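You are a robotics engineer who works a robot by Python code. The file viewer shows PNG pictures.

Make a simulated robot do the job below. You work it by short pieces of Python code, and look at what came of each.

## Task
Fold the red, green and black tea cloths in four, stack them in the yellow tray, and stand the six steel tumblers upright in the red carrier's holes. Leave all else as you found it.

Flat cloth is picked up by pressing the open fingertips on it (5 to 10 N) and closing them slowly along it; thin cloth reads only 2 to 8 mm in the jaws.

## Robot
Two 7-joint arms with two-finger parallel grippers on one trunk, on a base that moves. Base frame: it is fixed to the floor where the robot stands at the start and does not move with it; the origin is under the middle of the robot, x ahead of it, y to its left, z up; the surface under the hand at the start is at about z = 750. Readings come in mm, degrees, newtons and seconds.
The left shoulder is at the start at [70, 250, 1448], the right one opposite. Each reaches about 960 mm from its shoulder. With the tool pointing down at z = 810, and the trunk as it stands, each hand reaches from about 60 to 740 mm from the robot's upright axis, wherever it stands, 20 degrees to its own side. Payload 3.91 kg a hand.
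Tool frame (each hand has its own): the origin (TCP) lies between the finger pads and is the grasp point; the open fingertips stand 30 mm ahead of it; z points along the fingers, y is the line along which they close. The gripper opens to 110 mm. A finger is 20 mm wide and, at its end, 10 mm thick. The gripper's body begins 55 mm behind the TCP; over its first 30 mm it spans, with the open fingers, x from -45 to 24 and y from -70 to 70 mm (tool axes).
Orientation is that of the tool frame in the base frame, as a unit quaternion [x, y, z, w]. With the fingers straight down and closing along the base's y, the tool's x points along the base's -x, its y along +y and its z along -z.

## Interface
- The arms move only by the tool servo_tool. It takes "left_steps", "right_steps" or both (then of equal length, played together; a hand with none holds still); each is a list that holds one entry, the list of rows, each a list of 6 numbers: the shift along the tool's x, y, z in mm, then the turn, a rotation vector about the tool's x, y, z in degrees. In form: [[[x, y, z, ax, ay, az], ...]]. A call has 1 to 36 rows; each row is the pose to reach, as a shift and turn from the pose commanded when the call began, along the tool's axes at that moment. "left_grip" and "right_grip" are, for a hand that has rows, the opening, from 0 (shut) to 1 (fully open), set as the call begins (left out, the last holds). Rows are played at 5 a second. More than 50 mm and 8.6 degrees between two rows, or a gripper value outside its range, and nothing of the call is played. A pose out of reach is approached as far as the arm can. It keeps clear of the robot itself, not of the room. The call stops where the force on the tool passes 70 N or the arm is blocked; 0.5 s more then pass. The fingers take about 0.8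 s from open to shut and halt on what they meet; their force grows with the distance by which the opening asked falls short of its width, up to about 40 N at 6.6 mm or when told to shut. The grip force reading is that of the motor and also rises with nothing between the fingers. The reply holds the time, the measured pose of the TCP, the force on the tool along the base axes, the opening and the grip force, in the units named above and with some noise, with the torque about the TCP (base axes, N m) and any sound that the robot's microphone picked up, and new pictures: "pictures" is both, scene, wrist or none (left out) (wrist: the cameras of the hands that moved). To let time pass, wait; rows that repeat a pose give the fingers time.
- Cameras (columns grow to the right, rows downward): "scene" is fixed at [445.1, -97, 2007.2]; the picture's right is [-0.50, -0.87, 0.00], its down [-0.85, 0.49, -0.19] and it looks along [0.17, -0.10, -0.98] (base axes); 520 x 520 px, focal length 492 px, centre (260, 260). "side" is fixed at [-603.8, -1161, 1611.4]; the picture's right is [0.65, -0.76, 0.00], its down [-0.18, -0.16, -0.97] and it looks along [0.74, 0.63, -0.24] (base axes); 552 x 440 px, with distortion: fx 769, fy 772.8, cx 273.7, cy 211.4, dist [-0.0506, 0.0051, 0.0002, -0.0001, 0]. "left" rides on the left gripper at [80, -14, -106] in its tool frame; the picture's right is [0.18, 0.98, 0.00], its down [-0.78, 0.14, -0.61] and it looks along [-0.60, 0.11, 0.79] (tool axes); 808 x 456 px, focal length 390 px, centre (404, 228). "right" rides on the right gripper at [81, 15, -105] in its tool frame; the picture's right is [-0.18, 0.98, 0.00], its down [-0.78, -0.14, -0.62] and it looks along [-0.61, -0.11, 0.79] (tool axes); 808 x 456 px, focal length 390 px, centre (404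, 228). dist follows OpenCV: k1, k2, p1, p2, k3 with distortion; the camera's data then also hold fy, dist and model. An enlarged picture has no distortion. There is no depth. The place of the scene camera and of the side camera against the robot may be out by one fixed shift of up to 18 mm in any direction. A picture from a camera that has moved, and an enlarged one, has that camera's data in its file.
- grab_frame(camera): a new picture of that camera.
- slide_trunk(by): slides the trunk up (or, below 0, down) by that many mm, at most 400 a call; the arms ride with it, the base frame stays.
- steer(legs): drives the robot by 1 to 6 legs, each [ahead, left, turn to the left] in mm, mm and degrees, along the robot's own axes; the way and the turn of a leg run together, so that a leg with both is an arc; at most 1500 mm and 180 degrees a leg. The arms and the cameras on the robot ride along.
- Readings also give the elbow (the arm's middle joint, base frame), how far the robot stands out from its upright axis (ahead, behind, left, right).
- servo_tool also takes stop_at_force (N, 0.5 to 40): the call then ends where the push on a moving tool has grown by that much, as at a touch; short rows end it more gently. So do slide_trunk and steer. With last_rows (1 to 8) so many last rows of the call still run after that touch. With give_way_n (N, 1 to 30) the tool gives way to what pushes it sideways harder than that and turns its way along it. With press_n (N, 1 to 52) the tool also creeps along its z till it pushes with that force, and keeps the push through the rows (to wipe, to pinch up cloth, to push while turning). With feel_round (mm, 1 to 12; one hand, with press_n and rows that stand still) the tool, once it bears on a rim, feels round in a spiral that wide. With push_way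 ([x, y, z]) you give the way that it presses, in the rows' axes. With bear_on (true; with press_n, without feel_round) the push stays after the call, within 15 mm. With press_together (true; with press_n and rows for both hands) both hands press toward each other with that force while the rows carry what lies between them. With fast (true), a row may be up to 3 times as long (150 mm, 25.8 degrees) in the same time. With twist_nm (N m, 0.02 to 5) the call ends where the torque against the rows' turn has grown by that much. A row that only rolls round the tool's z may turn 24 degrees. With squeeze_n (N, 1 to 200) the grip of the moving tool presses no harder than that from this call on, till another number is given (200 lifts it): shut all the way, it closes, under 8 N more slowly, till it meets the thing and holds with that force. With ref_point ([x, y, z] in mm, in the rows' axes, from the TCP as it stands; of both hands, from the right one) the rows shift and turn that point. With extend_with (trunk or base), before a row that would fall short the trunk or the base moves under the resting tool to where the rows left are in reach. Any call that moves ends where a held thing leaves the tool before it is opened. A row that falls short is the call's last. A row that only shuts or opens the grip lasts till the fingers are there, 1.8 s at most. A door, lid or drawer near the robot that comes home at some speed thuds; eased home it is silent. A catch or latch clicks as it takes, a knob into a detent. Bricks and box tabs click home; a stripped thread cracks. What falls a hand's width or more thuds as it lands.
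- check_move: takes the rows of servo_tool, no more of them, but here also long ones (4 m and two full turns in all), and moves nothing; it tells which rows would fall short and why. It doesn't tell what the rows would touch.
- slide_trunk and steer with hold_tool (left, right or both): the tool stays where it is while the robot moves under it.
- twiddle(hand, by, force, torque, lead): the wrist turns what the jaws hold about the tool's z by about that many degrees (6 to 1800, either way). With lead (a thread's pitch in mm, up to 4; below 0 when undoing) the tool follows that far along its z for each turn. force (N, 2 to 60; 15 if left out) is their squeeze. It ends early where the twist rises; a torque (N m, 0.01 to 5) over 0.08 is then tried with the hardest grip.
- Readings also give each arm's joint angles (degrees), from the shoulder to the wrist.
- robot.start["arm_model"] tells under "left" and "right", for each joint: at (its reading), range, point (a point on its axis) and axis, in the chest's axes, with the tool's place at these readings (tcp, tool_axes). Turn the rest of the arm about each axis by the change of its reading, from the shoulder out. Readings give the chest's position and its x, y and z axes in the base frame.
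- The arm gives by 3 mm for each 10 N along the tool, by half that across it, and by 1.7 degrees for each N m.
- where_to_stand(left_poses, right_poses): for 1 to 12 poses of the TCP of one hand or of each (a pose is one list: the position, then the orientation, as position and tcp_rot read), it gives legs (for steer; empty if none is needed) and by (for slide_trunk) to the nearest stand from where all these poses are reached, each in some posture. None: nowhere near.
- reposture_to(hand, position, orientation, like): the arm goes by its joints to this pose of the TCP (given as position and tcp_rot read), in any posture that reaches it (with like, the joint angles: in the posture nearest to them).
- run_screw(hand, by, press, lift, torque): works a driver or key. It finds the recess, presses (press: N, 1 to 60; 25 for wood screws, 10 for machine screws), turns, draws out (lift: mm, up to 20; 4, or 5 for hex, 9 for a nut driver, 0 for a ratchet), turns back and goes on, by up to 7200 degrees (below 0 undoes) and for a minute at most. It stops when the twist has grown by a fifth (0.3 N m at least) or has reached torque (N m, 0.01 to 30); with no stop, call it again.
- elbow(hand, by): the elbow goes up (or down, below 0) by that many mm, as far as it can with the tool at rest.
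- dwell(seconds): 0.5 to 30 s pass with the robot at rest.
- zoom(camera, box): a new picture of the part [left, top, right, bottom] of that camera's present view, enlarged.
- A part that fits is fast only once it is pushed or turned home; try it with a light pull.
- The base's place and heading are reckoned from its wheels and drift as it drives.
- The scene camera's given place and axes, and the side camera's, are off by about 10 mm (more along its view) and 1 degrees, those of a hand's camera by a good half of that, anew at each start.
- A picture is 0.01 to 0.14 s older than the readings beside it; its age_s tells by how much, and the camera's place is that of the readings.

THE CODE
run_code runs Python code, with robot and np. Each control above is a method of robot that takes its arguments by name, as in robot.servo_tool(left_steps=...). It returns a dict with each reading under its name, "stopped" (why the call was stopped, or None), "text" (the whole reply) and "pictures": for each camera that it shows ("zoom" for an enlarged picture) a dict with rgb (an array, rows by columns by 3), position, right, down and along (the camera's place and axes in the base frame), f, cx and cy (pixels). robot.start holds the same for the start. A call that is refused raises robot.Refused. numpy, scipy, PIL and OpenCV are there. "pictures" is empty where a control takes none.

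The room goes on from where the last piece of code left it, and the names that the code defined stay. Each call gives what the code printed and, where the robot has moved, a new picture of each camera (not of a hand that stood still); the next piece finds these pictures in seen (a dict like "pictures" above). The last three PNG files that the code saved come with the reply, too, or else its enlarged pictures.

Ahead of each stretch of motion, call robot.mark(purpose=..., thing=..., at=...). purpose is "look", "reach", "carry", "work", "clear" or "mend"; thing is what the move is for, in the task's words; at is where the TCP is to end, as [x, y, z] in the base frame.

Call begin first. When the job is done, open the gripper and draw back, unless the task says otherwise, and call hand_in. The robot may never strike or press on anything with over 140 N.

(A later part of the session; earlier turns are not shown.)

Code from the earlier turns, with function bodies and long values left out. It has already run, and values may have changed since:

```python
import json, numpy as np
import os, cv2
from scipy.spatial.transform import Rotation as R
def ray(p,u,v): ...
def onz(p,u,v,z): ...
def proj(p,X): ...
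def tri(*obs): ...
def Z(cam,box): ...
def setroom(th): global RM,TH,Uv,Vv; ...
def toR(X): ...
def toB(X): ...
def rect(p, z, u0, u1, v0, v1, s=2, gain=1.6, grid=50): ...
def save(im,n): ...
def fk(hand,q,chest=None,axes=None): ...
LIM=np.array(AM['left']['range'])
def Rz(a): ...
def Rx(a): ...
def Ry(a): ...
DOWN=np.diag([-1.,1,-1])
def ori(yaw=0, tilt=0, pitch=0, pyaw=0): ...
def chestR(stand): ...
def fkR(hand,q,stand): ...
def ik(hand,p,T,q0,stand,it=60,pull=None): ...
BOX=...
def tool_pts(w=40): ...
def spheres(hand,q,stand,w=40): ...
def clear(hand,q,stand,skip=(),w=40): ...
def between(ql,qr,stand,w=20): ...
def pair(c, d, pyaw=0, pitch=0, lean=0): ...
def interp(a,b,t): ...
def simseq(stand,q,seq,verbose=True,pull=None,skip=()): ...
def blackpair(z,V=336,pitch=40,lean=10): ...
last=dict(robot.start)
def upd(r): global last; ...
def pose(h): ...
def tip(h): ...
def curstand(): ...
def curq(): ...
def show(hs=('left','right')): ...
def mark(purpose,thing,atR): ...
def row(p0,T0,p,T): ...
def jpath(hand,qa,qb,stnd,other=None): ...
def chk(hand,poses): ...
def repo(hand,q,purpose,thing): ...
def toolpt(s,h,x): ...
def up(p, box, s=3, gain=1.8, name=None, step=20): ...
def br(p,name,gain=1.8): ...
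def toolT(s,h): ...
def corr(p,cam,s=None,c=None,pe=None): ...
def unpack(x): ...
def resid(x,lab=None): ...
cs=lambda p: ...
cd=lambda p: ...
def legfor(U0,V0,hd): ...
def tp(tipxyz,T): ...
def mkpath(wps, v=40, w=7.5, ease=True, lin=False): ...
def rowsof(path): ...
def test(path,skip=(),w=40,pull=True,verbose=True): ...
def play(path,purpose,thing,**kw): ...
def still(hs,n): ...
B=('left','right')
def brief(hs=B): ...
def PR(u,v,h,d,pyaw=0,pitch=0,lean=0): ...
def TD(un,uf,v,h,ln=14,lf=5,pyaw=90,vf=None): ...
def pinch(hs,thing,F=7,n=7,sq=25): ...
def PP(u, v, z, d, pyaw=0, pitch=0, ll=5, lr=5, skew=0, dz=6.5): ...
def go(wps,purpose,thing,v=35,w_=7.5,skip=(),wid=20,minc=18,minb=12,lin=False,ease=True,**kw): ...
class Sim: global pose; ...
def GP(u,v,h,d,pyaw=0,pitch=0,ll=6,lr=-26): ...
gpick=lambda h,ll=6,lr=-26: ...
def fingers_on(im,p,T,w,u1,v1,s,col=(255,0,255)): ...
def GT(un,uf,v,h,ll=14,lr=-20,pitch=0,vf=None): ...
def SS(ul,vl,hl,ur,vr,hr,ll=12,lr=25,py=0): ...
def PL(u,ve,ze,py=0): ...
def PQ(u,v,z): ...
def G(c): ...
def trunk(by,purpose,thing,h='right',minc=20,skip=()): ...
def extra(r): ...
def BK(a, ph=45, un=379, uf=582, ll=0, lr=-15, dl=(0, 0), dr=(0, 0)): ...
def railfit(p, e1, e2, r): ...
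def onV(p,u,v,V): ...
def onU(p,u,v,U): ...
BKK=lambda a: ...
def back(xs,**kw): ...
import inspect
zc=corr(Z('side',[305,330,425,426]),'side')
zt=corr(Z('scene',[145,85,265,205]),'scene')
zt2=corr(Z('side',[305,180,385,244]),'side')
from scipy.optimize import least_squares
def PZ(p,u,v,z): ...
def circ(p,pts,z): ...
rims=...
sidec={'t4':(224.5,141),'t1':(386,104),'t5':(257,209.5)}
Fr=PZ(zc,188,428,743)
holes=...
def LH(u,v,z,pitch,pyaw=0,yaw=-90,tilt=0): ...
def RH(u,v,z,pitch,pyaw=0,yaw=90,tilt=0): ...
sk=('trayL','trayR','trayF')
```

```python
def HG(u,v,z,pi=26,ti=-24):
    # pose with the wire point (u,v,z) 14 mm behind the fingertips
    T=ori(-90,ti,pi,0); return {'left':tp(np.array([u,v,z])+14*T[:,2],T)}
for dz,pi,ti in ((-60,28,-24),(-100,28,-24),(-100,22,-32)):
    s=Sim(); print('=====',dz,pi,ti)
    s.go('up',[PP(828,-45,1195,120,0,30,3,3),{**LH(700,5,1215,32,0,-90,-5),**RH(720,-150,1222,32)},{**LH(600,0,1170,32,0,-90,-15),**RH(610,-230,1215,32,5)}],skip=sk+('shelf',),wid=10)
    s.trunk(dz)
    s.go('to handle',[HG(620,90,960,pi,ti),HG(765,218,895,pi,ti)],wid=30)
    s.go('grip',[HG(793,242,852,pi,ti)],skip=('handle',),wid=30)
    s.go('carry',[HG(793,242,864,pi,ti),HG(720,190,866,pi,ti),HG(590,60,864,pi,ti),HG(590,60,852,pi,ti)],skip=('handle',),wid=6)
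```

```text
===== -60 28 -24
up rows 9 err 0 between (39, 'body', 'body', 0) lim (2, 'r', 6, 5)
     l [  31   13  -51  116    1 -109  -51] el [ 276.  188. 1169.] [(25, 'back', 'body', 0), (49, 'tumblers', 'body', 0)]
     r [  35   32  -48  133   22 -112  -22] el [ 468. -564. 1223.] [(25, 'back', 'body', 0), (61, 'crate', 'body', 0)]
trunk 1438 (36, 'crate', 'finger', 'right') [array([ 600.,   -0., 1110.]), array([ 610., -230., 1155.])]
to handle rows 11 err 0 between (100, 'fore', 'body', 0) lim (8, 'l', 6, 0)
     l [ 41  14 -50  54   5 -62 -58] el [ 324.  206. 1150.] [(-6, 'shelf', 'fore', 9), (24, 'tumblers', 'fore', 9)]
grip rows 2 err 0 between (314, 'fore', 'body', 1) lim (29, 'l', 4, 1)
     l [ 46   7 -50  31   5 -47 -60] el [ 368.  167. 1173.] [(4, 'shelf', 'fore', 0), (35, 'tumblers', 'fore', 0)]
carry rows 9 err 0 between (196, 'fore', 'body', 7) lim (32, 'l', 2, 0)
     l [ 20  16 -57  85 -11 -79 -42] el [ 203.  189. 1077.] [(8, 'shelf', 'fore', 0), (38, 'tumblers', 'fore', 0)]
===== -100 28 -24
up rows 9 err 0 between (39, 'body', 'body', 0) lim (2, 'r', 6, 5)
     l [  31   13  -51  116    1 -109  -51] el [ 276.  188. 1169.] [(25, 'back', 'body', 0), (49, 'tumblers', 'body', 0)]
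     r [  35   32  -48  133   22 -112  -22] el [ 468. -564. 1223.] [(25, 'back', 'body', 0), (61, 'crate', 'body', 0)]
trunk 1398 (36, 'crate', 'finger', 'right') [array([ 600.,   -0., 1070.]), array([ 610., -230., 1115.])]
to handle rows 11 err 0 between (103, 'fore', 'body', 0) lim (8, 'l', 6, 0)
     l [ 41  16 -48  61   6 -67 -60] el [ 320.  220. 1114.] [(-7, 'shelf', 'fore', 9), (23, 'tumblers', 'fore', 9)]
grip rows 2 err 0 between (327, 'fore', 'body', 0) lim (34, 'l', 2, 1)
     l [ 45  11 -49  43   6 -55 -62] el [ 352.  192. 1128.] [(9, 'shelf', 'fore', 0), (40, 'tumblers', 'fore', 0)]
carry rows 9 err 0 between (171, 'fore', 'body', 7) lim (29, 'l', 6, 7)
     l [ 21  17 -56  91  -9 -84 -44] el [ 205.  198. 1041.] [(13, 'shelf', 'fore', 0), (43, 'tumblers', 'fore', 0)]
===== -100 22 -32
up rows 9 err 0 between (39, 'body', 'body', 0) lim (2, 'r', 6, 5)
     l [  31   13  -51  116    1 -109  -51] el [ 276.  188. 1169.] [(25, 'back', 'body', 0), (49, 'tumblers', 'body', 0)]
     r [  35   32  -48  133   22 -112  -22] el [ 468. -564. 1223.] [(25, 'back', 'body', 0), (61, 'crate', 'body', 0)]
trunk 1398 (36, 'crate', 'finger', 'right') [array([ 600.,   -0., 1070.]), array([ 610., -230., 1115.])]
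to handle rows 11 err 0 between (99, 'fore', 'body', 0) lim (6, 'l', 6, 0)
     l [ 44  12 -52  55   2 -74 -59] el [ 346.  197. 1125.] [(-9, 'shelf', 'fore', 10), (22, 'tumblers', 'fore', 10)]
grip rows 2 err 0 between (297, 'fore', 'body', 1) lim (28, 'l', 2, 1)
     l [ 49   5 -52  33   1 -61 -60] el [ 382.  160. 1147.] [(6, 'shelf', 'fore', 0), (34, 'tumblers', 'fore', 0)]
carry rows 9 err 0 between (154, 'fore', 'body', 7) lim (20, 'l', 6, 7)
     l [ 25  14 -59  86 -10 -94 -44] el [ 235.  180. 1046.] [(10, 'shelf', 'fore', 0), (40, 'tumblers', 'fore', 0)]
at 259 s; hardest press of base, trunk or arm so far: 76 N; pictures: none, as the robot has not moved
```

```python
def simpath(s,wps,skip=(),wid=20):
    global pose
    keep=pose; pose=s.pose
    try: path=mkpath(wps)
    finally: pose=keep
    w={}; lm=(999,); em=0; N=len(next(iter(path.values())))
    for i in range(N):
        for h in path:
            s.q[h],e=ik(h,*path[h][i],s.q[h],s.st,30); em=max(em,e)
            S,n=spheres(h,s.q[h],s.st,wid)
            for k,(lo,hi) in BOX.items():
                if k in skip: continue
                d=np.linalg.norm(np.maximum(np.maximum(np.array(lo)-S[:,:3],S[:,:3]-np.array(hi)),0),axis=1)-S[:,3]
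                j=d.argmin(); w[k]=min(w.get(k,(999,)),(round(float(d[j])),k,n[j],i))
            m=np.minimum(s.q[h]-LIM[:,0],LIM[:,1]-s.q[h]); lm=min(lm,(round(m.min()),h[0],int(m.argmin())+1,i))
        b=between(s.q['left'],s.q['right'],s.st,wid); w['b']=min(w.get('b',(999,)),(b[0],'arms',b[1],i))
    return sorted(w.values())[:3],lm,round(em)
for dz in(-60,-110):
  for pi,ti in ((40,-12),(42,-18),(46,-14),(50,-15)):
    s=Sim()
    a=simpath(s,[PP(828,-45,1195,120,0,30,3,3),{**LH(700,5,1215,36,0,-90,-5),**RH(720,-150,1222,36)},{**LH(600,0,1160,pi,0,-90,-12),**RH(600,-260,1215,38,5)}],skip=sk+('shelf',),wid=10)
    s.st=s.st[:3]+(s.st[3]+dz,)
    b=simpath(s,[HG(620,110,935,pi,ti),HG(765,230,885,pi,ti)],wid=24)
    c=simpath(s,[HG(793,242,852,pi,ti)],skip=('handle',),wid=24); qq=s.q['left'].round()
    d=simpath(s,[HG(793,242,864,pi,ti),HG(720,190,866,pi,ti),HG(590,60,864,pi,ti),HG(590,60,852,pi,ti)],skip=('handle',),wid=6)
    print(dz,pi,ti,qq); print('  ',a[1:]); print('  ',b); print('  ',c); print('  ',d)
```

```text
-60 40 -12 [ 41.  15. -50.  42.  14. -33. -63.]
   ((4, 'r', 6, 6), 0)
   ([(18, 'rail', 'fore', 10), (22, 'handle', 'finger', 11), (25, 'shelf', 'fore', 11)], (19, 'l', 6, 0), 0)
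   ([(29, 'rail', 'upper', 0), (35, 'shelf', 'fore', 0), (50, 'carrier', 'finger', 1)], (38, 'l', 2, 1), 0)
   ([(28, 'rail', 'fore', 1), (37, 'shelf', 'fore', 0), (66, 'tumblers', 'fore', 0)], (40, 'l', 2, 0), 0)
-60 42 -18 [ 40.  13. -50.  42.   0. -35. -50.]
   ((4, 'r', 6, 6), 0)
   ([(22, 'handle', 'finger', 11), (27, 'rail', 'upper', 11), (33, 'shelf', 'fore', 11)], (20, 'l', 6, 0), 0)
   ([(37, 'rail', 'upper', 0), (44, 'shelf', 'fore', 0), (49, 'carrier', 'finger', 1)], (36, 'l', 2, 1), 0)
   ([(36, 'rail', 'upper', 1), (46, 'shelf', 'fore', 0), (68, 'carrier', 'finger', 0)], (38, 'l', 2, 0), 0)
-60 46 -14 [ 39.  15. -52.  43.   2. -29. -49.]
   ((4, 'r', 6, 6), 0)
   ([(17, 'rail', 'fore', 10), (24, 'handle', 'finger', 11), (45, 'shelf', 'fore', 11)], (24, 'l', 6, 0), 0)
   ([(27, 'rail', 'upper', 0), (49, 'carrier', 'finger', 1), (54, 'shelf', 'fore', 0)], (38, 'l', 2, 1), 0)
   ([(28, 'rail', 'fore', 1), (55, 'shelf', 'fore', 0), (68, 'carrier', 'finger', 0)], (40, 'l', 2, 0), 0)
-60 50 -15 [ 38.  15. -52.  44.  -7. -27. -39.]
   ((4, 'r', 6, 6), 0)
   ([(19, 'rail', 'fore', 10), (24, 'handle', 'finger', 11), (57, 'shelf', 'finger', 0)], (25, 'l', 4, 0), 0)
   ([(29, 'rail', 'upper', 0), (49, 'carrier', 'finger', 1), (62, 'back', 'finger', 1)], (38, 'l', 2, 1), 0)
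   ([(31, 'rail', 'fore', 1), (68, 'carrier', 'finger', 0), (68, 'shelf', 'fore', 0)], (40, 'l', 2, 0), 0)
-110 40 -12 [ 40.  18. -47.  54.  14. -42. -64.]
   ((4, 'r', 6, 6), 0)
   ([(6, 'rail', 'fore', 9), (22, 'handle', 'finger', 10), (25, 'shelf', 'fore', 10)], (19, 'l', 6, 0), 0)
   ([(9, 'rail', 'upper', 0), (35, 'shelf', 'fore', 0), (50, 'carrier', 'finger', 1)], (41, 'l', 2, 1), 0)
   ([(11, 'rail', 'upper', 0), (37, 'shelf', 'fore', 0), (66, 'tumblers', 'fore', 0)], (43, 'l', 2, 0), 0)
-110 42 -18 [ 39.  17. -48.  54.   3. -44. -54.]
   ((4, 'r', 6, 6), 0)
   ([(14, 'rail', 'upper', 10), (22, 'handle', 'finger', 10), (33, 'shelf', 'fore', 10)], (20, 'l', 6, 0), 0)
   ([(17, 'rail', 'upper', 0), (44, 'shelf', 'fore', 0), (49, 'carrier', 'finger', 1)], (40, 'l', 2, 1), 0)
   ([(19, 'rail', 'upper', 0), (46, 'shelf', 'fore', 0), (68, 'carrier', 'finger', 0)], (41, 'l', 2, 0), 0)
-110 46 -14 [ 38.  19. -49.  55.   5. -37. -53.]
   ((4, 'r', 6, 6), 0)
   ([(5, 'rail', 'fore', 10), (24, 'handle', 'finger', 10), (45, 'shelf', 'fore', 10)], (24, 'l', 6, 0), 0)
   ([(11, 'rail', 'upper', 0), (49, 'carrier', 'finger', 1), (54, 'shelf', 'fore', 0)], (42, 'l', 2, 1), 0)
   ([(11, 'rail', 'upper', 0), (55, 'shelf', 'fore', 0), (68, 'carrier', 'finger', 0)], (44, 'l', 2, 0), 0)
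-110 50 -15 [ 37.  19. -50.  56.  -2. -35. -46.]
   ((4, 'r', 6, 6), 0)
   ([(6, 'rail', 'fore', 10), (24, 'handle', 'finger', 10), (59, 'shelf', 'fore', 10)], (24, 'l', 4, 0), 0)
   ([(13, 'rail', 'fore', 0), (49, 'carrier', 'finger', 1), (62, 'back', 'finger', 1)], (42, 'l', 2, 1), 0)
   ([(13, 'rail', 'upper', 0), (68, 'carrier', 'finger', 0), (68, 'shelf', 'fore', 0)], (44, 'l', 2, 0), 0)
at 259 s; hardest press of base, trunk or arm so far: 76 N; pictures: none, as the robot has not moved
```

```python
TUM={'t1':(812.6,336.7),'t2':(832.2,218.4),'t3':(830,124),'t4':(739.8,294),'t5':(717.5,200.2),'t6':(737,122)}
BOX['tumblers']=((688,92,1127),(862,366,1207))
def TP(c,zrim,pi,depth=20,ti=5.3,yaw=0):
    # left hand pinching the right-hand wall of an upright tumbler whose rim centre is (c,zrim); yaw turns it all about the tumbler's axis
    T=Rx(-ti)@Ry(-pi)@DOWN
    t=np.array([0,-28.2,0])+Rx(-ti)@np.array([0,0,-depth])+np.array([0.5*depth*np.tan(np.radians(pi)),0,0])
    return {'left':tp(np.array([c[0],c[1],zrim])+Rz(yaw)@t,Rz(yaw)@T)}
try: Rx
except NameError: Rx=lambda a:R.from_euler('x',a,degrees=True).as_matrix()
p,T=TP((0,0),0,0)['left']; print('wall dir',T[:,2].round(3),(p+30*T[:,2]).round(1))
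```

```text
wall dir [ 0.  -0.1 -1. ] [  0.  -30.  -19.9]
at 259 s; hardest press of base, trunk or arm so far: 76 N; pictures: none, as the robot has not moved
```

```python
def TP(c,zrim,pi,depth=20,ti=5.4,yaw=0):
    T=Rx(ti)@Ry(-pi)@DOWN
    t=np.array([0,-28.0,0])+Rx(ti)@np.array([0,0,-depth])+np.array([0.5*depth*np.tan(np.radians(pi)),0,0])
    return {'left':tp(np.array([c[0],c[1],zrim])+Rz(yaw)@t,Rz(yaw)@T)}
for dz,pi_t,yw in((0,15,15),(-30,15,15),(-30,20,15),(-30,20,0)):
    pi,ti=45,-20
    s=Sim()
    a=simpath(s,[PP(828,-45,1195,120,0,30,3,3),{**LH(700,5,1215,36,0,-90,-5),**RH(720,-150,1222,36)},{**LH(600,0,1160,pi,0,-90,-12),**RH(600,-300,1200,38,0)}],skip=sk+('shelf',),wid=10)
    s.st=s.st[:3]+(s.st[3]+dz,)
    b=simpath(s,[HG(620,100,935,pi,ti),HG(765,225,885,pi,ti)],wid=24)
    c=simpath(s,[HG(793,242,852,pi,ti)],skip=('handle',),wid=24); qq=s.q['left'].round()
    d=simpath(s,[HG(793,242,864,pi,ti),HG(720,190,866,pi,ti),HG(590,60,864,pi,ti),HG(590,60,852,pi,ti)],skip=('handle',),wid=6)
    print('=====',dz,pi_t,yw,qq); print('  ',b); print('  ',c); print('  ',d)
    for k,hole in(('t6',(632,131)),('t5',(632,60)),('t4',(632,-11)),('t3',(548,131)),('t2',(548,60)),('t1',(548,-11))):
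        c=np.array(TUM[k]); mid=(615,min(c[1],170))
        e=simpath(s,[TP((580,60),1000,pi_t+10,yaw=yw),TP(mid,1215,pi_t+10,yaw=yw),TP(c-[10,0],1250,pi_t,yaw=yw),TP(c,1206,pi_t,yaw=yw)],skip=('tumblers',),wid=24); q1=s.q['left'].round()
        f=simpath(s,[TP(c-[5,0],1222,pi_t,yaw=yw),TP((625,min(c[1],200)),1222,pi_t+5,yaw=yw),TP((590,(min(c[1],200)+hole[1])/2),1100,pi_t+5,yaw=yw),TP(hole,900,pi_t,yaw=yw),TP(hole,825,pi_t,yaw=yw)],skip=('tumblers',),wid=4)
        print('  ',k,q1,e); print('       ',s.q['left'].round(),f)
```

```text
16.   5.   7. -95.   9.] ([(-47, 'shelf', 'fore', 5), (-37, 'trayL', 'fore', 6), (-36, 'trayF', 'fore', 6)], (1, 'l', 3, 1), 244)
        [ 47.  -5. -82.   5.  83. -44.   5.] ([(-47, 'shelf', 'fore', 13), (-12, 'back', 'fore', 1), (15, 'trayL', 'fore', 13)], (3, 'l', 4, 0), 220)
   t4 [  84.   -5. -146.    5.  135.  -85.   11.] ([(-47, 'shelf', 'fore', 5), (-14, 'back', 'fore', 16), (15, 'trayL', 'body', 8)], (1, 'l', 3, 8), 253)
        [ 45.  -4. -77.   5.  81. -44.   1.] ([(-47, 'shelf', 'fore', 15), (-10, 'back', 'body', 0), (6, 'table', 'finger', 19)], (3, 'l', 3, 0), 233)
   t3 [  87.   -4. -146.    5.  154.  -97.    6.] ([(-46, 'shelf', 'fore', 5), (-13, 'back', 'fore', 17), (10, 'table', 'finger', 0)], (1, 'l', 3, 13), 256)
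        [ 44.  -7. -90.   5.  63. -53.  28.] ([(-47, 'shelf', 'fore', 16), (-17, 'back', 'fore', 1), (-4, 'table', 'finger', 20)], (2, 'l', 3, 0), 231)
   t2 [ 80.  -6. -19.   5.  10. -79.   9.] ([(-47, 'shelf', 'fore', 6), (-34, 'trayF', 'fore', 6), (-24, 'trayL', 'flange', 8)], (3, 'l', 4, 0), 239)
        [ 43.  -8. -77.   5.  63. -52.  18.] ([(-47, 'shelf', 'fore', 13), (-12, 'back', 'fore', 0), (-5, 'table', 'finger', 18)], (3, 'l', 4, 0), 219)
   t1 [  84.    4. -138.    5.  133.  -72.    0.] ([(-47, 'shelf', 'fore', 5), (-18, 'back', 'fore', 18), (-10, 'trayF', 'fore', 6)], (1, 'l', 3, 7), 254)
        [ 44.   5. -80.   5.  91. -58.  -8.] ([(-47, 'shelf', 'fore', 14), (-10, 'back', 'body', 0), (-5, 'table', 'finger', 19)], (3, 'l', 3, 1), 288)
===== -30 15 15 [ 41.   9. -52.  31. -11. -28. -38.]
   ([(23, 'handle', 'finger', 11), (44, 'shelf', 'fore', 11), (47, 'rail', 'fore', 9)], (23, 'l', 6, 0), 0)
   ([(49, 'carrier', 'finger', 1), (54, 'shelf', 'fore', 0), (62, 'back', 'finger', 1)], (29, 'l', 4, 1), 0)
   ([(52, 'shelf', 'fore', 0), (54, 'rail', 'fore', 2), (68, 'carrier', 'finger', 0)], (35, 'l', 2, 0), 0)
   t6 [  45.   -7.  -15.   81.   -4. -112.   13.] ([(33, 'trayL', 'finger', 24), (46, 'trayF', 'finger', 20), (52, 'shelf', 'finger', 17)], (3, 'l', 6, 24), 35)
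        [ 17.  -5. -11.  63. -11. -68.  14.] ([(21, 'shelf', 'body', 9), (34, 'trayF', 'body', 9), (35, 'trayL', 'body', 9)], (3, 'l', 6, 0), 27)
   t5 [  43.  -14.    5.   84.  -21. -110.   -7.] ([(54, 'shelf', 'finger', 9), (65, 'trayL', 'finger', 9), (66, 'trayF', 'finger', 9)], (2, 'l', 6, 11), 21)
        [ 15. -19.   0.  62. -27. -65.  10.] ([(21, 'shelf', 'body', 9), (33, 'trayF', 'body', 9), (42, 'trayL', 'body', 8)], (1, 'l', 2, 6), 0)
   t4 [  50.   -9.   15.   74.  -22. -104.  -15.] ([(55, 'shelf', 'finger', 8), (62, 'trayL', 'finger', 8), (63, 'trayF', 'finger', 8)], (1, 'l', 2, 3), 0)
        [ 15. -20.  -9.  59. -27. -66.  21.] ([(19, 'shelf', 'body', 12), (34, 'trayF', 'body', 11), (55, 'trayL', 'body', 11)], (1, 'l', 2, 12), 0)
   t3 [ 57. -19.   5.  54. -23. -97.   5.] ([(3, 'back', 'body', 18), (35, 'trayL', 'finger', 18), (55, 'shelf', 'finger', 9)], (1, 'l', 6, 11), 0)
        [  3. -13.   2.  80. -19. -68.   1.] ([(12, 'back', 'body', 0), (51, 'shelf', 'body', 9), (51, 'trayF', 'body', 8)], (2, 'l', 6, 6), 15)
   t2 [ 60. -13.  12.  50. -22. -94.  -2.] ([(0, 'back', 'body', 18), (52, 'shelf', 'finger', 8), (58, 'trayF', 'body', 7)], (1, 'l', 2, 6), 0)
        [  1. -19.  -1.  79. -26. -67.   6.] ([(10, 'back', 'body', 0), (49, 'trayF', 'body', 9), (49, 'trayL', 'body', 9)], (1, 'l', 2, 5), 0)
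   t1 [ 62.  -3.  15.  47. -19. -92. -10.] ([(20, 'back', 'body', 19), (25, 'lwall', 'body', 18), (50, 'shelf', 'finger', 8)], (1, 'l', 2, 3), 0)
        [  0. -19. -11.  76. -29. -68.  17.] ([(25, 'lwall', 'body', 0), (29, 'back', 'body', 0), (51, 'shelf', 'finger', 9)], (1, 'l', 2, 8), 0)
===== -30 20 15 [ 41.   9. -52.  31. -11. -28. -38.]
   ([(23, 'handle', 'finger', 11), (44, 'shelf', 'fore', 11), (47, 'rail', 'fore', 9)], (23, 'l', 6, 0), 0)
   ([(49, 'carrier', 'finger', 1), (54, 'shelf', 'fore', 0), (62, 'back', 'finger', 1)], (29, 'l', 4, 1), 0)
   ([(52, 'shelf', 'fore', 0), (54, 'rail', 'fore', 2), (68, 'carrier', 'finger', 0)], (35, 'l', 2, 0), 0)
   t6 [  42.   -7.  -15.   85.   -6. -109.   13.] ([(33, 'trayL', 'finger', 23), (52, 'trayF', 'finger', 19), (53, 'shelf', 'finger', 16)], (4, 'l', 6, 22), 21)
        [ 14. -13.   2.  66. -21. -60.   5.] ([(30, 'shelf', 'body', 9), (43, 'trayF', 'body', 8), (43, 'trayL', 'body', 8)], (1, 'l', 2, 1), 0)
   t5 [  41.  -17.    8.   88.  -25. -105.  -11.] ([(54, 'shelf', 'finger', 9), (65, 'trayL', 'finger', 9), (66, 'trayF', 'finger', 9)], (1, 'l', 2, 5), 0)
        [ 12. -19.  -0.  65. -28. -60.  11.] ([(29, 'shelf', 'body', 9), (42, 'trayF', 'body', 8), (49, 'trayL', 'body', 8)], (1, 'l', 2, 6), 0)
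   t4 [  47.   -9.   14.   78.  -20. -101.  -15.] ([(54, 'shelf', 'finger', 8), (62, 'trayL', 'finger', 8), (63, 'trayF', 'finger', 8)], (1, 'l', 2, 5), 0)
        [ 12. -20. -10.  62. -30. -61.  22.] ([(29, 'shelf', 'body', 11), (42, 'trayF', 'body', 11), (59, 'table', 'finger', 17)], (1, 'l', 2, 13), 0)
   t3 [ 54. -18.   3.  59. -22. -94.   5.] ([(10, 'back', 'body', 18), (34, 'trayL', 'finger', 18), (54, 'trayF', 'finger', 12)], (4, 'l', 2, 0), 0)
        [  1. -11.  -1.  81. -18. -63.   4.] ([(19, 'back', 'body', 0), (51, 'shelf', 'finger', 7), (53, 'trayL', 'finger', 0)], (3, 'l', 6, 5), 0)
   t2 [ 57. -13.  10.  56. -21. -92.  -3.] ([(8, 'back', 'body', 18), (51, 'shelf', 'finger', 8), (59, 'trayL', 'finger', 8)], (3, 'l', 2, 5), 0)
        [ -1. -18.  -3.  81. -26. -62.   7.] ([(17, 'back', 'body', 0), (53, 'shelf', 'finger', 8), (56, 'trayL', 'body', 9)], (2, 'l', 2, 11), 0)
   t1 [ 59.  -4.  16.  54. -18. -90. -12.] ([(27, 'back', 'body', 19), (27, 'lwall', 'body', 18), (50, 'shelf', 'finger', 8)], (1, 'l', 2, 6), 0)
        [ -2. -19. -12.  78. -31. -63.  18.] ([(27, 'lwall', 'body', 0), (36, 'back', 'body', 0), (51, 'shelf', 'finger', 9)], (1, 'l', 2, 10), 0)
===== -30 20 0 [ 41.   9. -52.  31. -11. -28. -38.]
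   ([(23, 'handle', 'finger', 11), (44, 'shelf', 'fore', 11), (47, 'rail', 'fore', 9)], (23, 'l', 6, 0), 0)
   ([(49, 'carrier', 'finger', 1), (54, 'shelf', 'fore', 0), (62, 'back', 'finger', 1)], (29, 'l', 4, 1), 0)
   ([(52, 'shelf', 'fore', 0), (54, 'rail', 'fore', 2), (68, 'carrier', 'finger', 0)], (35, 'l', 2, 0), 0)
   t6 [ 57.  21. -52.  88.  41. -96.  31.] ([(22, 'lwall', 'upper', 18), (33, 'trayL', 'finger', 22), (58, 'shelf', 'finger', 22)], (5, 'l', 6, 17), 0)
        [ 30.  21. -62.  69.  22. -57.  34.] ([(6, 'lwall', 'upper', 5), (31, 'rail', 'fore', 11), (49, 'shelf', 'body', 9)], (14, 'l', 6, 2), 0)
   t5 [ 55.  29. -48.  90.  44. -95.  25.] ([(-15, 'lwall', 'upper', 11), (46, 'rail', 'fore', 0), (58, 'shelf', 'finger', 16)], (16, 'l', 6, 14), 0)
        [ 30.  15. -64.  68.  17. -60.  39.] ([(-23, 'lwall', 'upper', 3), (38, 'rail', 'upper', 9), (48, 'shelf', 'body', 9)], (18, 'l', 6, 0), 0)
   t4 [ 57.  33. -46.  80.  47. -89.  14.] ([(-21, 'lwall', 'upper', 12), (53, 'rail', 'fore', 5), (58, 'shelf', 'finger', 17)], (20, 'l', 6, 12), 0)
        [ 31.   9. -67.  66.  14. -62.  45.] ([(-23, 'lwall', 'upper', 3), (36, 'rail', 'upper', 10), (49, 'shelf', 'body', 12)], (19, 'l', 6, 4), 0)
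   t3 [ 65.  11. -53.  64.  40. -88.  22.] ([(3, 'lwall', 'upper', 10), (34, 'trayL', 'finger', 18), (35, 'back', 'body', 18)], (16, 'l', 6, 12), 0)
        [ 23.  29. -64.  84.  17. -59.  41.] ([(7, 'lwall', 'upper', 7), (42, 'rail', 'fore', 13), (44, 'back', 'body', 0)], (14, 'l', 6, 5), 0)
   t2 [ 65.  17. -50.  60.  43. -85.  13.] ([(-14, 'lwall', 'upper', 11), (32, 'back', 'body', 18), (51, 'rail', 'fore', 6)], (20, 'l', 6, 12), 0)
        [ 22.  23. -65.  83.  12. -64.  46.] ([(-20, 'lwall', 'upper', 5), (41, 'back', 'body', 0), (50, 'rail', 'fore', 11)], (19, 'l', 6, 5), 0)
   t1 [ 65.  25. -46.  57.  46. -82.   3.] ([(-20, 'lwall', 'upper', 12), (51, 'rail', 'fore', 6), (52, 'back', 'body', 19)], (21, 'l', 6, 11), 0)
        [ 24.  16. -70.  81.   9. -67.  51.] ([(-24, 'lwall', 'upper', 5), (42, 'rail', 'upper', 12), (59, 'shelf', 'finger', 9)], (18, 'l', 6, 7), 0)
at 259 s; hardest press of base, trunk or arm so far: 76 N; pictures: none, as the robot has not moved
```

```python
import copy
pi,ti=45,-20
s0=Sim()
a=simpath(s0,[PP(828,-45,1195,120,0,30,3,3),{**LH(700,5,1215,36,0,-90,-5),**RH(720,-150,1222,36)},{**LH(600,0,1160,pi,0,-90,-12),**RH(600,-300,1200,38,0)}],skip=sk+('shelf',),wid=10); print(a,s0.q['right'].round())
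s0.st=s0.st[:3]+(s0.st[3]-30,)
simpath(s0,[HG(620,100,935,pi,ti),HG(765,225,885,pi,ti),HG(793,242,852,pi,ti)],wid=24)
simpath(s0,[HG(793,242,864,pi,ti),HG(720,190,866,pi,ti),HG(590,60,864,pi,ti),HG(590,60,852,pi,ti)],skip=('handle',),wid=6)
print(s0.q['left'].round(),fkR('left',s0.q['left'],s0.st)[2][3].round())
for pi_t,yw in((27,6),(27,10),(27,13)):
    s=copy.deepcopy(s0); print('=====',pi_t,yw)
    for k,hole in(('t6',(632,131)),('t5',(632,60)),('t4',(632,-11)),('t3',(548,131)),('t2',(548,60)),('t1',(548,-11))):
        c=np.array(TUM[k]); vm=min(c[1],220)
        e=simpath(s,[TP((590,(vm+60)/2),1050,pi_t+5,yaw=yw),TP((635,vm),1215,pi_t+8,yaw=yw),TP(c-[14,0],1240,pi_t,yaw=yw),TP(c,1206,pi_t,yaw=yw)],skip=('tumblers',),wid=24); q1=s.q['left'].round()
        f=simpath(s,[TP(c-[5,0],1222,pi_t,yaw=yw),TP((625,vm),1222,pi_t+5,yaw=yw),TP((590,(vm+hole[1])/2),1100,pi_t+5,yaw=yw),TP(hole,900,pi_t,yaw=yw),TP(hole,825,pi_t,yaw=yw)],skip=('tumblers',),wid=4)
        print('  ',k,q1,e[0][:2],e[1:]); print('       ',s.q['left'].round(),f[0][:2],f[1:])
```

```text
([(23, 'crate', 'finger', 6), (25, 'back', 'body', 0), (39, 'arms', 'body', 0)], (3, 'r', 6, 6), 0) [  20.   39.  -40.  140.   11. -107.  -25.]
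[ 13.  17. -56.  82. -28. -60. -27.] [ 157.  186. 1094.]
===== 27 6
   t6 [  37.   -5.  -15.   91.   -3. -103.    5.] [(32, 'trayL', 'finger', 20), (49, 'shelf', 'finger', 14)] ((7, 'l', 6, 17), 0)
        [ 11.   1. -17.  70.  -6. -55.  10.] [(51, 'trayL', 'finger', 0), (52, 'trayF', 'finger', 1)] ((6, 'l', 6, 2), 0)
   t5 [  37.    3.  -11.   94.    4. -103.    1.] [(51, 'shelf', 'finger', 8), (77, 'table', 'finger', 0)] ((7, 'l', 6, 12), 0)
        [ 10.  -3. -23.  70. -12. -56.  17.] [(54, 'shelf', 'body', 9), (59, 'table', 'finger', 14)] ((7, 'l', 6, 2), 0)
   t4 [ 42.  10.  -7.  85.  11. -97.  -4.] [(51, 'shelf', 'finger', 8), (70, 'lwall', 'body', 14)] ((11, 'l', 6, 12), 0)
        [ 11.  -7. -30.  67. -17. -57.  27.] [(53, 'shelf', 'body', 11), (59, 'table', 'finger', 17)] ((8, 'l', 6, 4), 0)
   t3 [ 50.  -5. -18.  69.   1. -92.   8.] [(32, 'back', 'finger', 17), (34, 'trayL', 'finger', 17)] ((10, 'l', 6, 11), 0)
        [  0.   7. -21.  84.  -5. -57.  14.] [(43, 'back', 'finger', 0), (52, 'trayL', 'finger', 3)] ((5, 'l', 6, 5), 0)
   t2 [ 52.   2. -15.  66.   7. -89.   2.] [(30, 'back', 'finger', 17), (46, 'shelf', 'finger', 8)] ((13, 'l', 6, 11), 0)
        [  0.   3. -27.  84. -12. -59.  22.] [(41, 'back', 'finger', 0), (57, 'shelf', 'finger', 8)] ((8, 'l', 6, 5), 0)
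   t1 [ 53.  12. -12.  63.  14. -87.  -6.] [(28, 'lwall', 'body', 16), (45, 'shelf', 'finger', 8)] ((14, 'l', 6, 10), 0)
        [  2.   1. -36.  81. -17. -61.  31.] [(28, 'lwall', 'body', 0), (51, 'rail', 'upper', 3)] ((9, 'l', 6, 6), 0)
===== 27 10
   t6 [  38.   -7.  -14.   91.   -7. -103.    7.] [(32, 'trayL', 'finger', 21), (45, 'shelf', 'finger', 15)] ((6, 'l', 6, 19), 0)
        [ 11.  -1. -16.  69.  -9. -55.  14.] [(49, 'shelf', 'body', 9), (51, 'trayL', 'finger', 0)] ((6, 'l', 6, 2), 0)
   t5 [  37.    1.  -10.   93.   -0. -103.    3.] [(48, 'shelf', 'finger', 8), (74, 'trayF', 'body', 5)] ((6, 'l', 6, 12), 0)
        [ 11.  -5. -21.  69. -15. -57.  21.] [(48, 'shelf', 'body', 9), (59, 'table', 'finger', 14)] ((7, 'l', 6, 1), 0)
   t4 [ 42.   8.  -6.  84.   6. -98.  -2.] [(48, 'shelf', 'finger', 8), (71, 'lwall', 'body', 14)] ((10, 'l', 6, 12), 0)
        [ 12.  -8. -28.  66. -20. -58.  30.] [(46, 'shelf', 'body', 11), (59, 'table', 'finger', 17)] ((8, 'l', 6, 3), 0)
   t3 [ 50.  -7. -16.  67.  -3. -92.  10.] [(28, 'back', 'body', 17), (34, 'trayL', 'finger', 17)] ((9, 'l', 6, 11), 0)
        [  0.   5. -20.  84.  -8. -58.  17.] [(38, 'back', 'body', 0), (53, 'shelf', 'finger', 7)] ((5, 'l', 6, 5), 0)
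   t2 [ 52.   0. -13.  65.   3. -89.   5.] [(26, 'back', 'body', 17), (43, 'shelf', 'finger', 8)] ((12, 'l', 6, 11), 0)
        [ -0.   1. -26.  83. -15. -59.  25.] [(36, 'back', 'body', 0), (55, 'shelf', 'finger', 7)] ((8, 'l', 6, 5), 0)
   t1 [ 53.  10.  -9.  62.  10. -87.  -3.] [(28, 'lwall', 'body', 16), (42, 'shelf', 'finger', 8)] ((13, 'l', 6, 10), 0)
        [  1.  -1. -34.  80. -20. -62.  34.] [(29, 'lwall', 'body', 0), (54, 'shelf', 'finger', 9)] ((8, 'l', 6, 6), 0)
===== 27 13
   t6 [  38.   -8.  -13.   90.  -10. -103.    8.] [(33, 'trayL', 'finger', 21), (43, 'shelf', 'finger', 15)] ((6, 'l', 6, 19), 0)
        [ 12.  -2. -15.  69. -12. -56.  17.] [(45, 'shelf', 'body', 9), (52, 'trayL', 'finger', 0)] ((6, 'l', 6, 2), 0)
   t5 [  37.   -1.   -9.   93.   -3. -103.    4.] [(46, 'shelf', 'finger', 8), (69, 'trayF', 'body', 5)] ((6, 'l', 6, 12), 0)
        [ 11.  -6. -21.  68. -18. -57.  24.] [(44, 'shelf', 'body', 9), (55, 'trayF', 'body', 8)] ((6, 'l', 6, 2), 0)
   t4 [ 42.   6.  -5.  84.   3. -98.  -0.] [(45, 'shelf', 'finger', 8), (68, 'trayL', 'body', 6)] ((10, 'l', 6, 12), 0)
        [ 12.  -9. -27.  65. -22. -59.  33.] [(42, 'shelf', 'body', 11), (55, 'trayF', 'body', 11)] ((7, 'l', 6, 4), 0)
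   t3 [ 50.  -9. -14.  66.  -6. -92.  12.] [(23, 'back', 'body', 17), (34, 'trayL', 'finger', 17)] ((9, 'l', 6, 11), 0)
        [  0.   4. -18.  83. -10. -58.  20.] [(33, 'back', 'body', 0), (52, 'shelf', 'finger', 7)] ((5, 'l', 6, 5), 0)
   t2 [ 52.  -1. -12.  64.   0. -90.   7.] [(21, 'back', 'body', 17), (41, 'shelf', 'finger', 8)] ((11, 'l', 6, 11), 0)
        [ -0.  -0. -25.  82. -17. -60.  27.] [(31, 'back', 'body', 0), (53, 'shelf', 'finger', 8)] ((7, 'l', 6, 5), 0)
   t1 [ 53.   8.  -8.  62.   7. -87.  -1.] [(29, 'lwall', 'body', 16), (40, 'shelf', 'finger', 8)] ((12, 'l', 6, 11), 0)
        [  1.  -3. -33.  80. -22. -62.  36.] [(29, 'lwall', 'body', 0), (50, 'back', 'body', 0)] ((7, 'l', 6, 6), 0)
at 259 s; hardest press of base, trunk or arm so far: 76 N; pictures: none, as the robot has not moved
```

```python
w1=[PP(834,-45,1185,119,0,29,3,3,dz=9),PP(790,-47,1215,124,0,32,2,2),{**LH(690,5,1212,36,0,-90,-5),**RH(690,-140,1215,36,0,90,5)}]
w2=[{**LH(600,10,1150,42,0,-90,-12),**RH(600,-200,1150,34,0,90,14)},{**HG(610,90,975,45,-20),**RH(595,-225,935,16,0,90,33)}]
s=Sim(); print(simpath(s,w1,skip=sk+('shelf',),wid=4)); print(simpath(s,w2,wid=60)); print({h:s.q[h].round() for h in B})
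s.st=s.st[:3]+(s.st[3]-30,)
print(simpath(s,[HG(755,220,888,45,-20)],wid=24),simpath(s,[HG(793,242,852,45,-20)],skip=('handle',),wid=24),s.q['left'].round())
```

```text
([(24, 'back', 'body', 0), (39, 'arms', 'body', 0), (41, 'crate', 'finger', 5)], (10, 'r', 6, 4), 0)
([(24, 'crate', 'finger', 1), (37, 'shelfR', 'body', 7), (40, 'shelf', 'finger', 5)], (10, 'r', 6, 0), 0)
{'left': array([ 17.,  23., -53.,  95., -18., -69., -36.]), 'right': array([  7.,  38., -42., 103.,  43., -46., -43.])}
([(30, 'handle', 'finger', 6), (45, 'rail', 'fore', 5), (46, 'shelf', 'fore', 6)], (40, 'l', 2, 6), 0) ([(49, 'carrier', 'finger', 1), (54, 'shelf', 'fore', 0), (60, 'rail', 'upper', 0)], (29, 'l', 4, 1), 0) [ 41.   9. -51.  31. -12. -28. -38.]
at 259 s; hardest press of base, trunk or arm so far: 76 N; pictures: none, as the robot has not moved
```

```python
r=go(w1,'clear','black tea cloth',v=32,skip=sk+('shelf',),wid=4,minc=15)
if r and not r['stopped']:
    r=go(w2,'reach','red carrier',v=40,wid=60,minc=18,markhand='left',left_grip=0.22,right_grip=1.0)
if r and not r['stopped']:
    r=trunk(-30,'reach','red carrier',h='left')
show()
a=Z('scene',[320,95,480,240])
```

```text
rows 8 err 0 between (39, 'body', 'body', 0) {'left': ([37, 10, -42, 107, 11, -98, -58], [(21, 'back', 'body', 0), (50, 'tumblers', 'body', 0)]), 'right': ([37, 18, -45, 115, 11, -105, -29], [(21, 'back', 'body', 0), (57, 'crate', 'body', 0)])} every row is in reach
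rows 10 err 0 between (65, 'body', 'body', 0) {'left': ([17, 23, -53, 95, -18, -69, -36], [(40, 'shelf', 'finger', 5), (50, 'trayF', 'finger', 5)]), 'right': ([7, 38, -42, 102, 43, -46, -43], [(23, 'crate', 'finger', 1), (54, 'trayF', 'finger', 1)])} every row is in reach
trunk -30 (52, 'shelfR', 'body', 'right')
t 265.0 stopped None stand [  84.2 -200.9   14.8 1468.6]
  left tip [618.4  94.7 936.4] z [0.66, 0.34, -0.67] F [-0.1  1.2  1. ] w 24.1 gf 0.1 q [ 17  23 -53  96 -18 -68 -36] el [ 164.  227. 1115.] [(81, 'shelf', 'body'), (99, 'trayL', 'body')]
  right tip [ 594.1 -225.2  905.6] z [0.23, 0.54, -0.81] F [0.1 0.7 0.6] w 109.5 gf 0.0 q [  7  38 -42 103  42 -47 -44] el [ 326. -639. 1150.] [(64, 'shelfR', 'body'), (85, 'crate', 'body')]
at 265 s; hardest press of base, trunk or arm so far: 76 N; pictures: scene, right, left, side, 384_zoom.png
```

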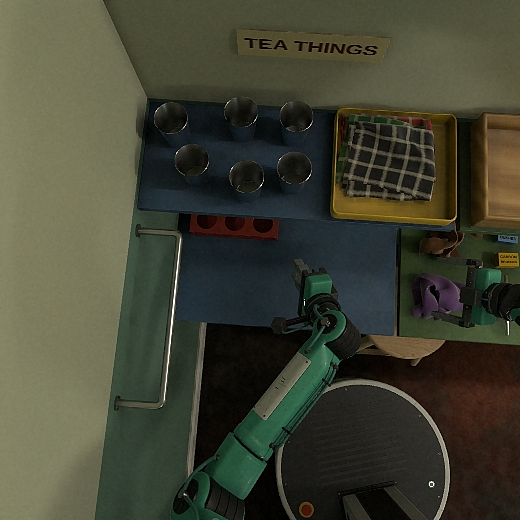

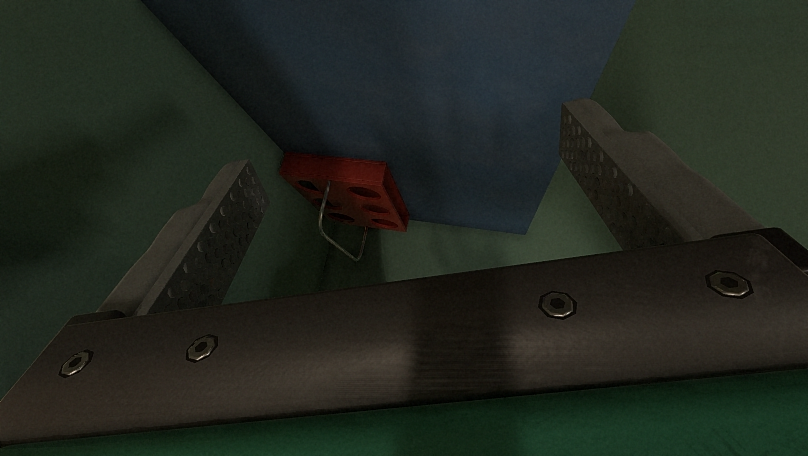

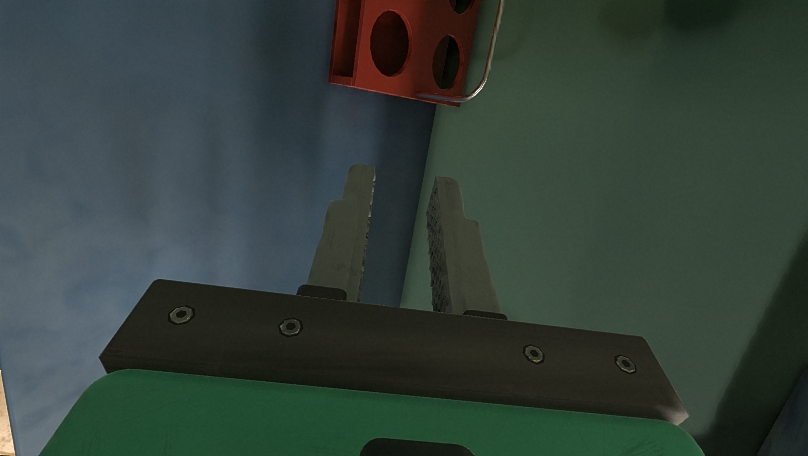

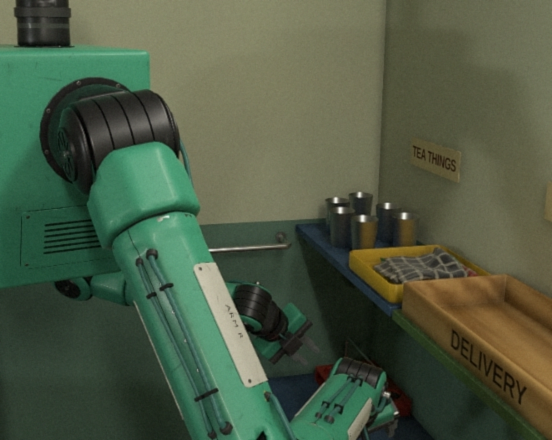

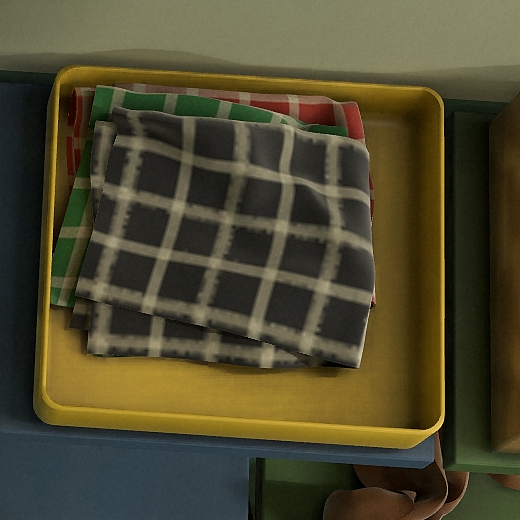

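```python
zl=corr(Z('left',[310,0,530,124]),'left'); zs2=corr(Z('side',[335,235,485,325]),'side'); br(zs2,'b.png',1.5)
def overlay(p,items,name,gain=1.7):
    im=np.clip(255*(p['rgb']/255.)**(1/gain),0,255).astype(np.uint8).copy()
    for X,col in items:
        for u,v in proj(p,toB(np.array(X,float))): 
            if abs(u)<5000 and abs(v)<5000: cv2.circle(im,(int(round(u*8-4)),int(round(v*8-4))),8,col,-1,cv2.LINE_AA,3)
    save(im,name)
def ring(c,z,r,n=24): a=np.linspace(0,2*np.pi,n,endpoint=False); return np.c_[c[0]+r*np.cos(a),c[1]+r*np.sin(a),np.full(n,z)]
def seg(a,b,n=12): return np.linspace(a,b,n)
def carrier_pts(c=(793.3,242.3),yaw=0,dz=0):
    L=[ring((u,v),777,25) for u in(-42,42) for v in(-70.5,0,70.5)]
    L+=[seg((0,-95,852.5),(0,95,852.5)),seg((0,-106,777),(0,-106,835),5),seg((0,106,777),(0,106,835),5)]
    for z in(743,777):
        L+=[seg((-78,-110,z),(78,-110,z),7),seg((-78,-110,z),(-78,110,z),7)]
    X=np.vstack(L)@Rz(yaw).T+[c[0],c[1],dz]; return X
overlay(zl,[(carrier_pts(),(0,255,255))],'a.png')
```

```text
at 265 s; hardest press of base, trunk or arm so far: 76 N; pictures: b.png, a.png
```

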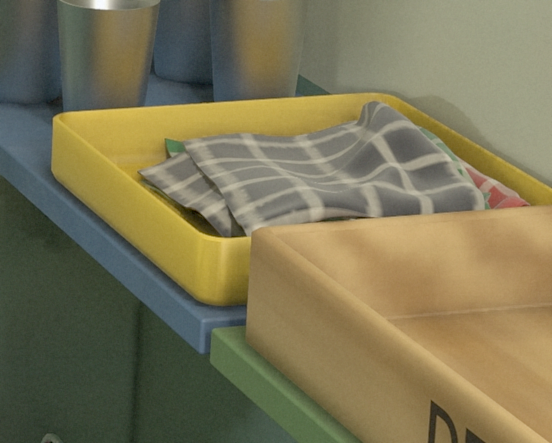

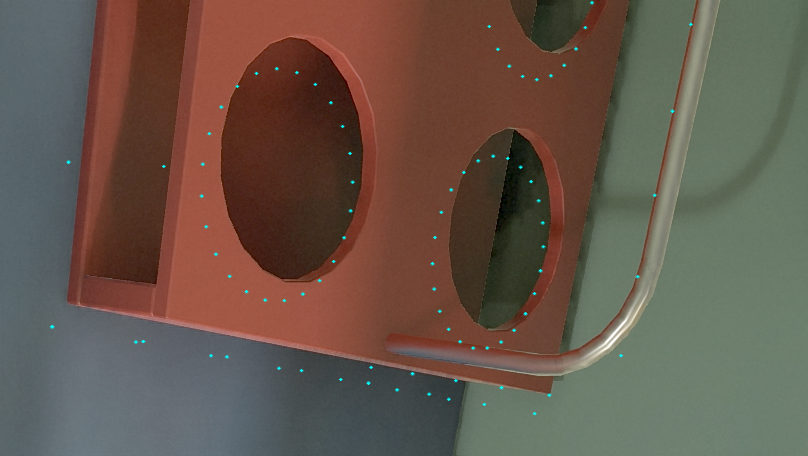

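```python
P3=np.array([(715.3,132.3,743),(715.3,132.3,778),(871,132.3,778),(793.3,136.5,778),(751.3,171.8,778),(835.3,171.8,778)])
P2=np.array([(68,301),(166,319),(550,393),(390,344),(298,159),(506,229)])
def res(x):
    r=(proj(zl,toB(P3+x))-P2).ravel()
    a,b=proj(zl,toB(np.array([(793.3,160,852.5),(793.3,220,852.5)])+x)); n=np.array([(b-a)[1],-(b-a)[0]]); n/=np.linalg.norm(n)
    return np.r_[r,(np.array([709,0])-a)@n,(np.array([660,240])-a)@n]
f=least_squares(res,[0,0,0]); print(f.x.round(1),f.fun.round(1))
zs3=corr(Z('scene',[170,195,300,260]),'scene'); overlay(zs3,[(carrier_pts(dz=1),(0,255,255))],'a.png')
CARR0_pic=zs3
```

```text
[2.2 6.5 2. ] [-0.2 -0.4 -2.8 -4.8  0.5  0.7 -0.7 -0.5  2.5  2.7  2.   3.4  0.7 -1.4]
at 265 s; hardest press of base, trunk or arm so far: 76 N; pictures: a.png
```

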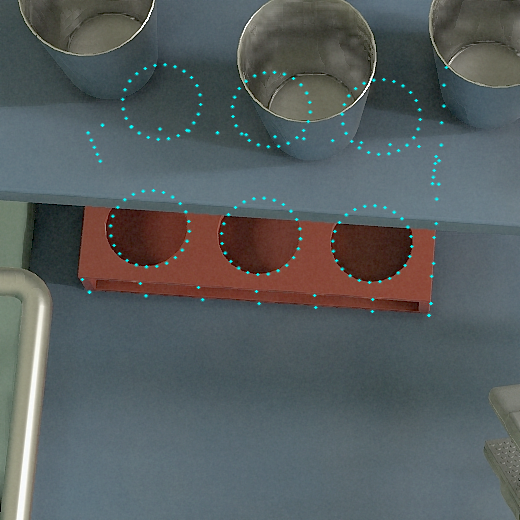

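```python
W0=np.array([795.3,248.0,855.3]); TH_=ori(-90,-20,45,0); zH=TH_[:,2]
r=go([HG(700,185,910,45,-20),HG(*(W0-34*zH),45,-20)],'reach','red carrier',v=40,wid=24,minc=12)
show()
zl=corr(Z('left',[300,60,520,184]),'left'); overlay(zl,[(carrier_pts(c=(795.3,248),dz=2.8),(0,255,255))],'a.png')
zr=corr(Z('right',[260,150,480,274]),'right'); br(zr,'b.png',1.9)
```

```text
rows 7 err 0 between (243, 'fore', 'body', 0) {'left': ([37, 15, -51, 47, -8, -37, -41], [(16, 'handle', 'finger', 6), (47, 'shelf', 'fore', 6)])} every row is in reach
t 266.9 stopped None stand [  85.3 -200.7   14.9 1468.5]
  left tip [781.7 241.9 869.3] z [0.66, 0.34, -0.67] F [-0.4  1.1  1.2] w 24.1 gf 0.0 q [ 36  15 -50  49  -8 -38 -42] el [ 294.  208. 1162.] [(24, 'handle', 'finger'), (43, 'shelf', 'fore')]
  right tip [ 594.1 -225.   905.3] z [0.23, 0.54, -0.81] F [0.5 0.8 0.4] w 109.5 gf 0.0 q [  7  38 -42 103  42 -47 -44] el [ 325. -640. 1150.] [(64, 'shelfR', 'body'), (85, 'crate', 'body')]
at 267 s; hardest press of base, trunk or arm so far: 76 N; pictures: scene, left, side, a.png, b.png
```

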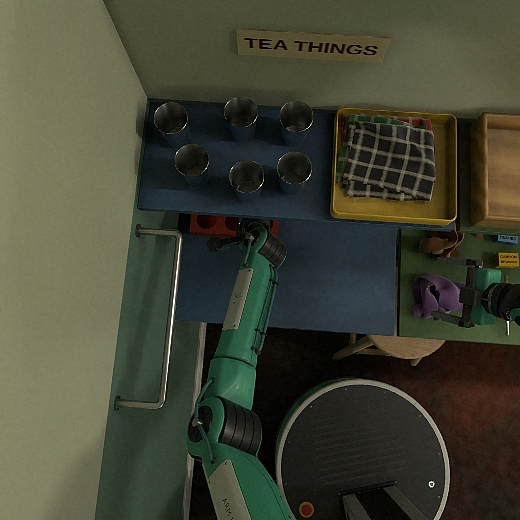

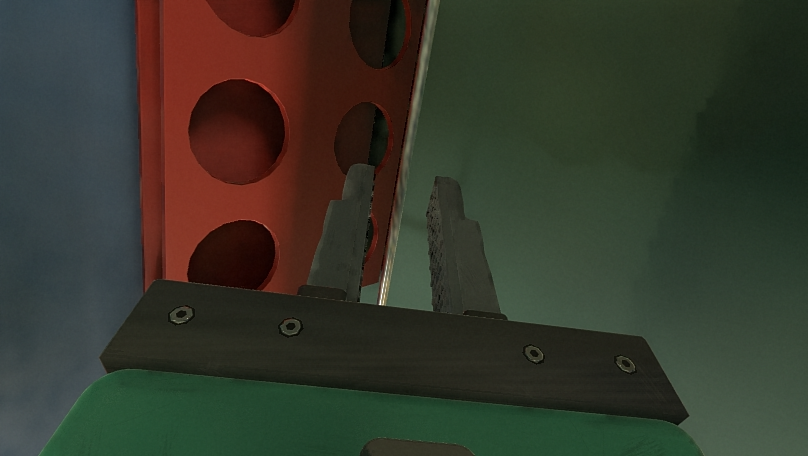

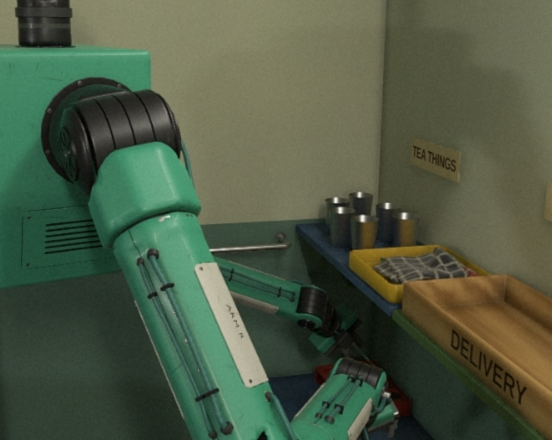

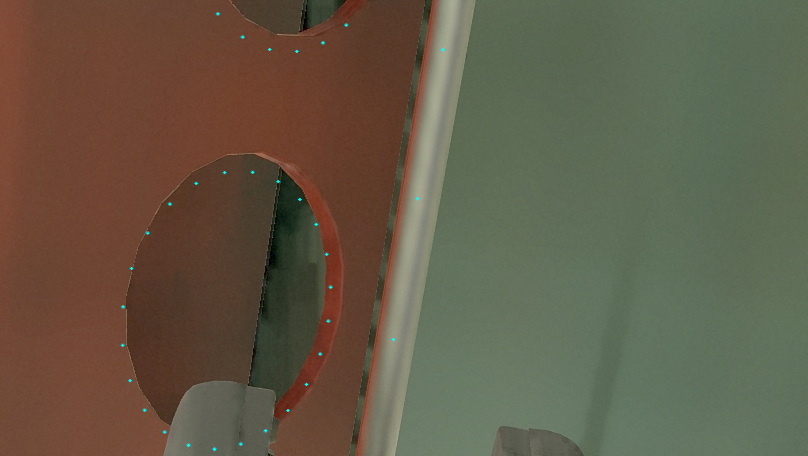

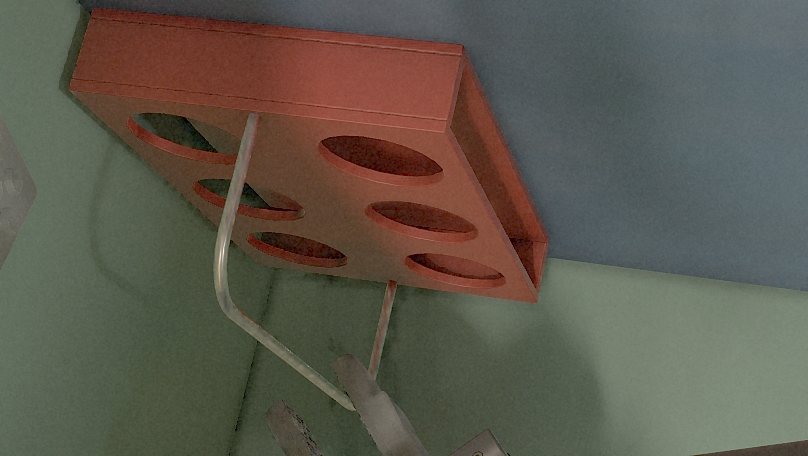

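```python
W0=np.array([795.6,249.6,855.8])
r=go([HG(*W0,45,-20)],'reach','red carrier',v=20,wid=24,skip=('handle',),minc=12,ease=False)
F0=np.array(last['left_force']) if 'left_force' in last else None
r=upd(robot.servo_tool(**still(('left',),1),left_grip=0.0)); show()
print([k for k in last])
```

```text
rows 2 err 0 between (357, 'fore', 'finger', 0) {'left': ([42, 9, -50, 30, -11, -27, -40], [(52, 'shelf', 'fore', 0), (64, 'carrier', 'finger', 0)])} every row is in reach
t 268.2 stopped None stand [  84.9 -201.1   14.8 1468.5]
  left tip [805.7 254.8 846.6] z [0.67, 0.34, -0.66] F [-0.1  1.6  3.7] w 4.1 gf 39.4 q [ 42   9 -50  31 -11 -27 -40] el [ 336.  176. 1180.] [(-1, 'handle', 'finger'), (50, 'shelf', 'fore')]
  right tip [ 593.9 -225.3  905.3] z [0.23, 0.54, -0.81] F [-0.2  0.5  0.5] w 109.5 gf 0.0 q [  7  38 -42 103  42 -47 -44] el [ 325. -640. 1150.] [(65, 'shelfR', 'body'), (85, 'crate', 'body')]
['stopped', 'text', 'time_s', 'left_position', 'left_tcp_rot', 'left_wrist_force', 'left_moment', 'left_width', 'left_gripper_force', 'left_joint angles', 'left_elbow', 'right_position', 'right_tcp_rot', 'right_wrist_force', 'right_moment', 'right_width', 'right_gripper_force', 'right_joint angles', 'right_elbow', 'trunk travel left (down, up)', 'robot x, y, heading', 'stands out', 'chest position', 'chest axes', 'pictures', 'arm_model', "left joints allow a turn about the tool's z of", "right joints allow a turn about the tool's z of", 'left_mean force', 'right_mean force', 'the right wrist leant on something, up to 79 N', 'hardest press of base, trunk or arm so far', 'stops so far', 'the right wrist leant on something, up to 14 N', 'stopped in row 5 (left hand)', 'stopped in row 6 (left hand)']
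at 268 s; hardest press of base, trunk or arm so far: 76 N; pictures: scene, left, side
```

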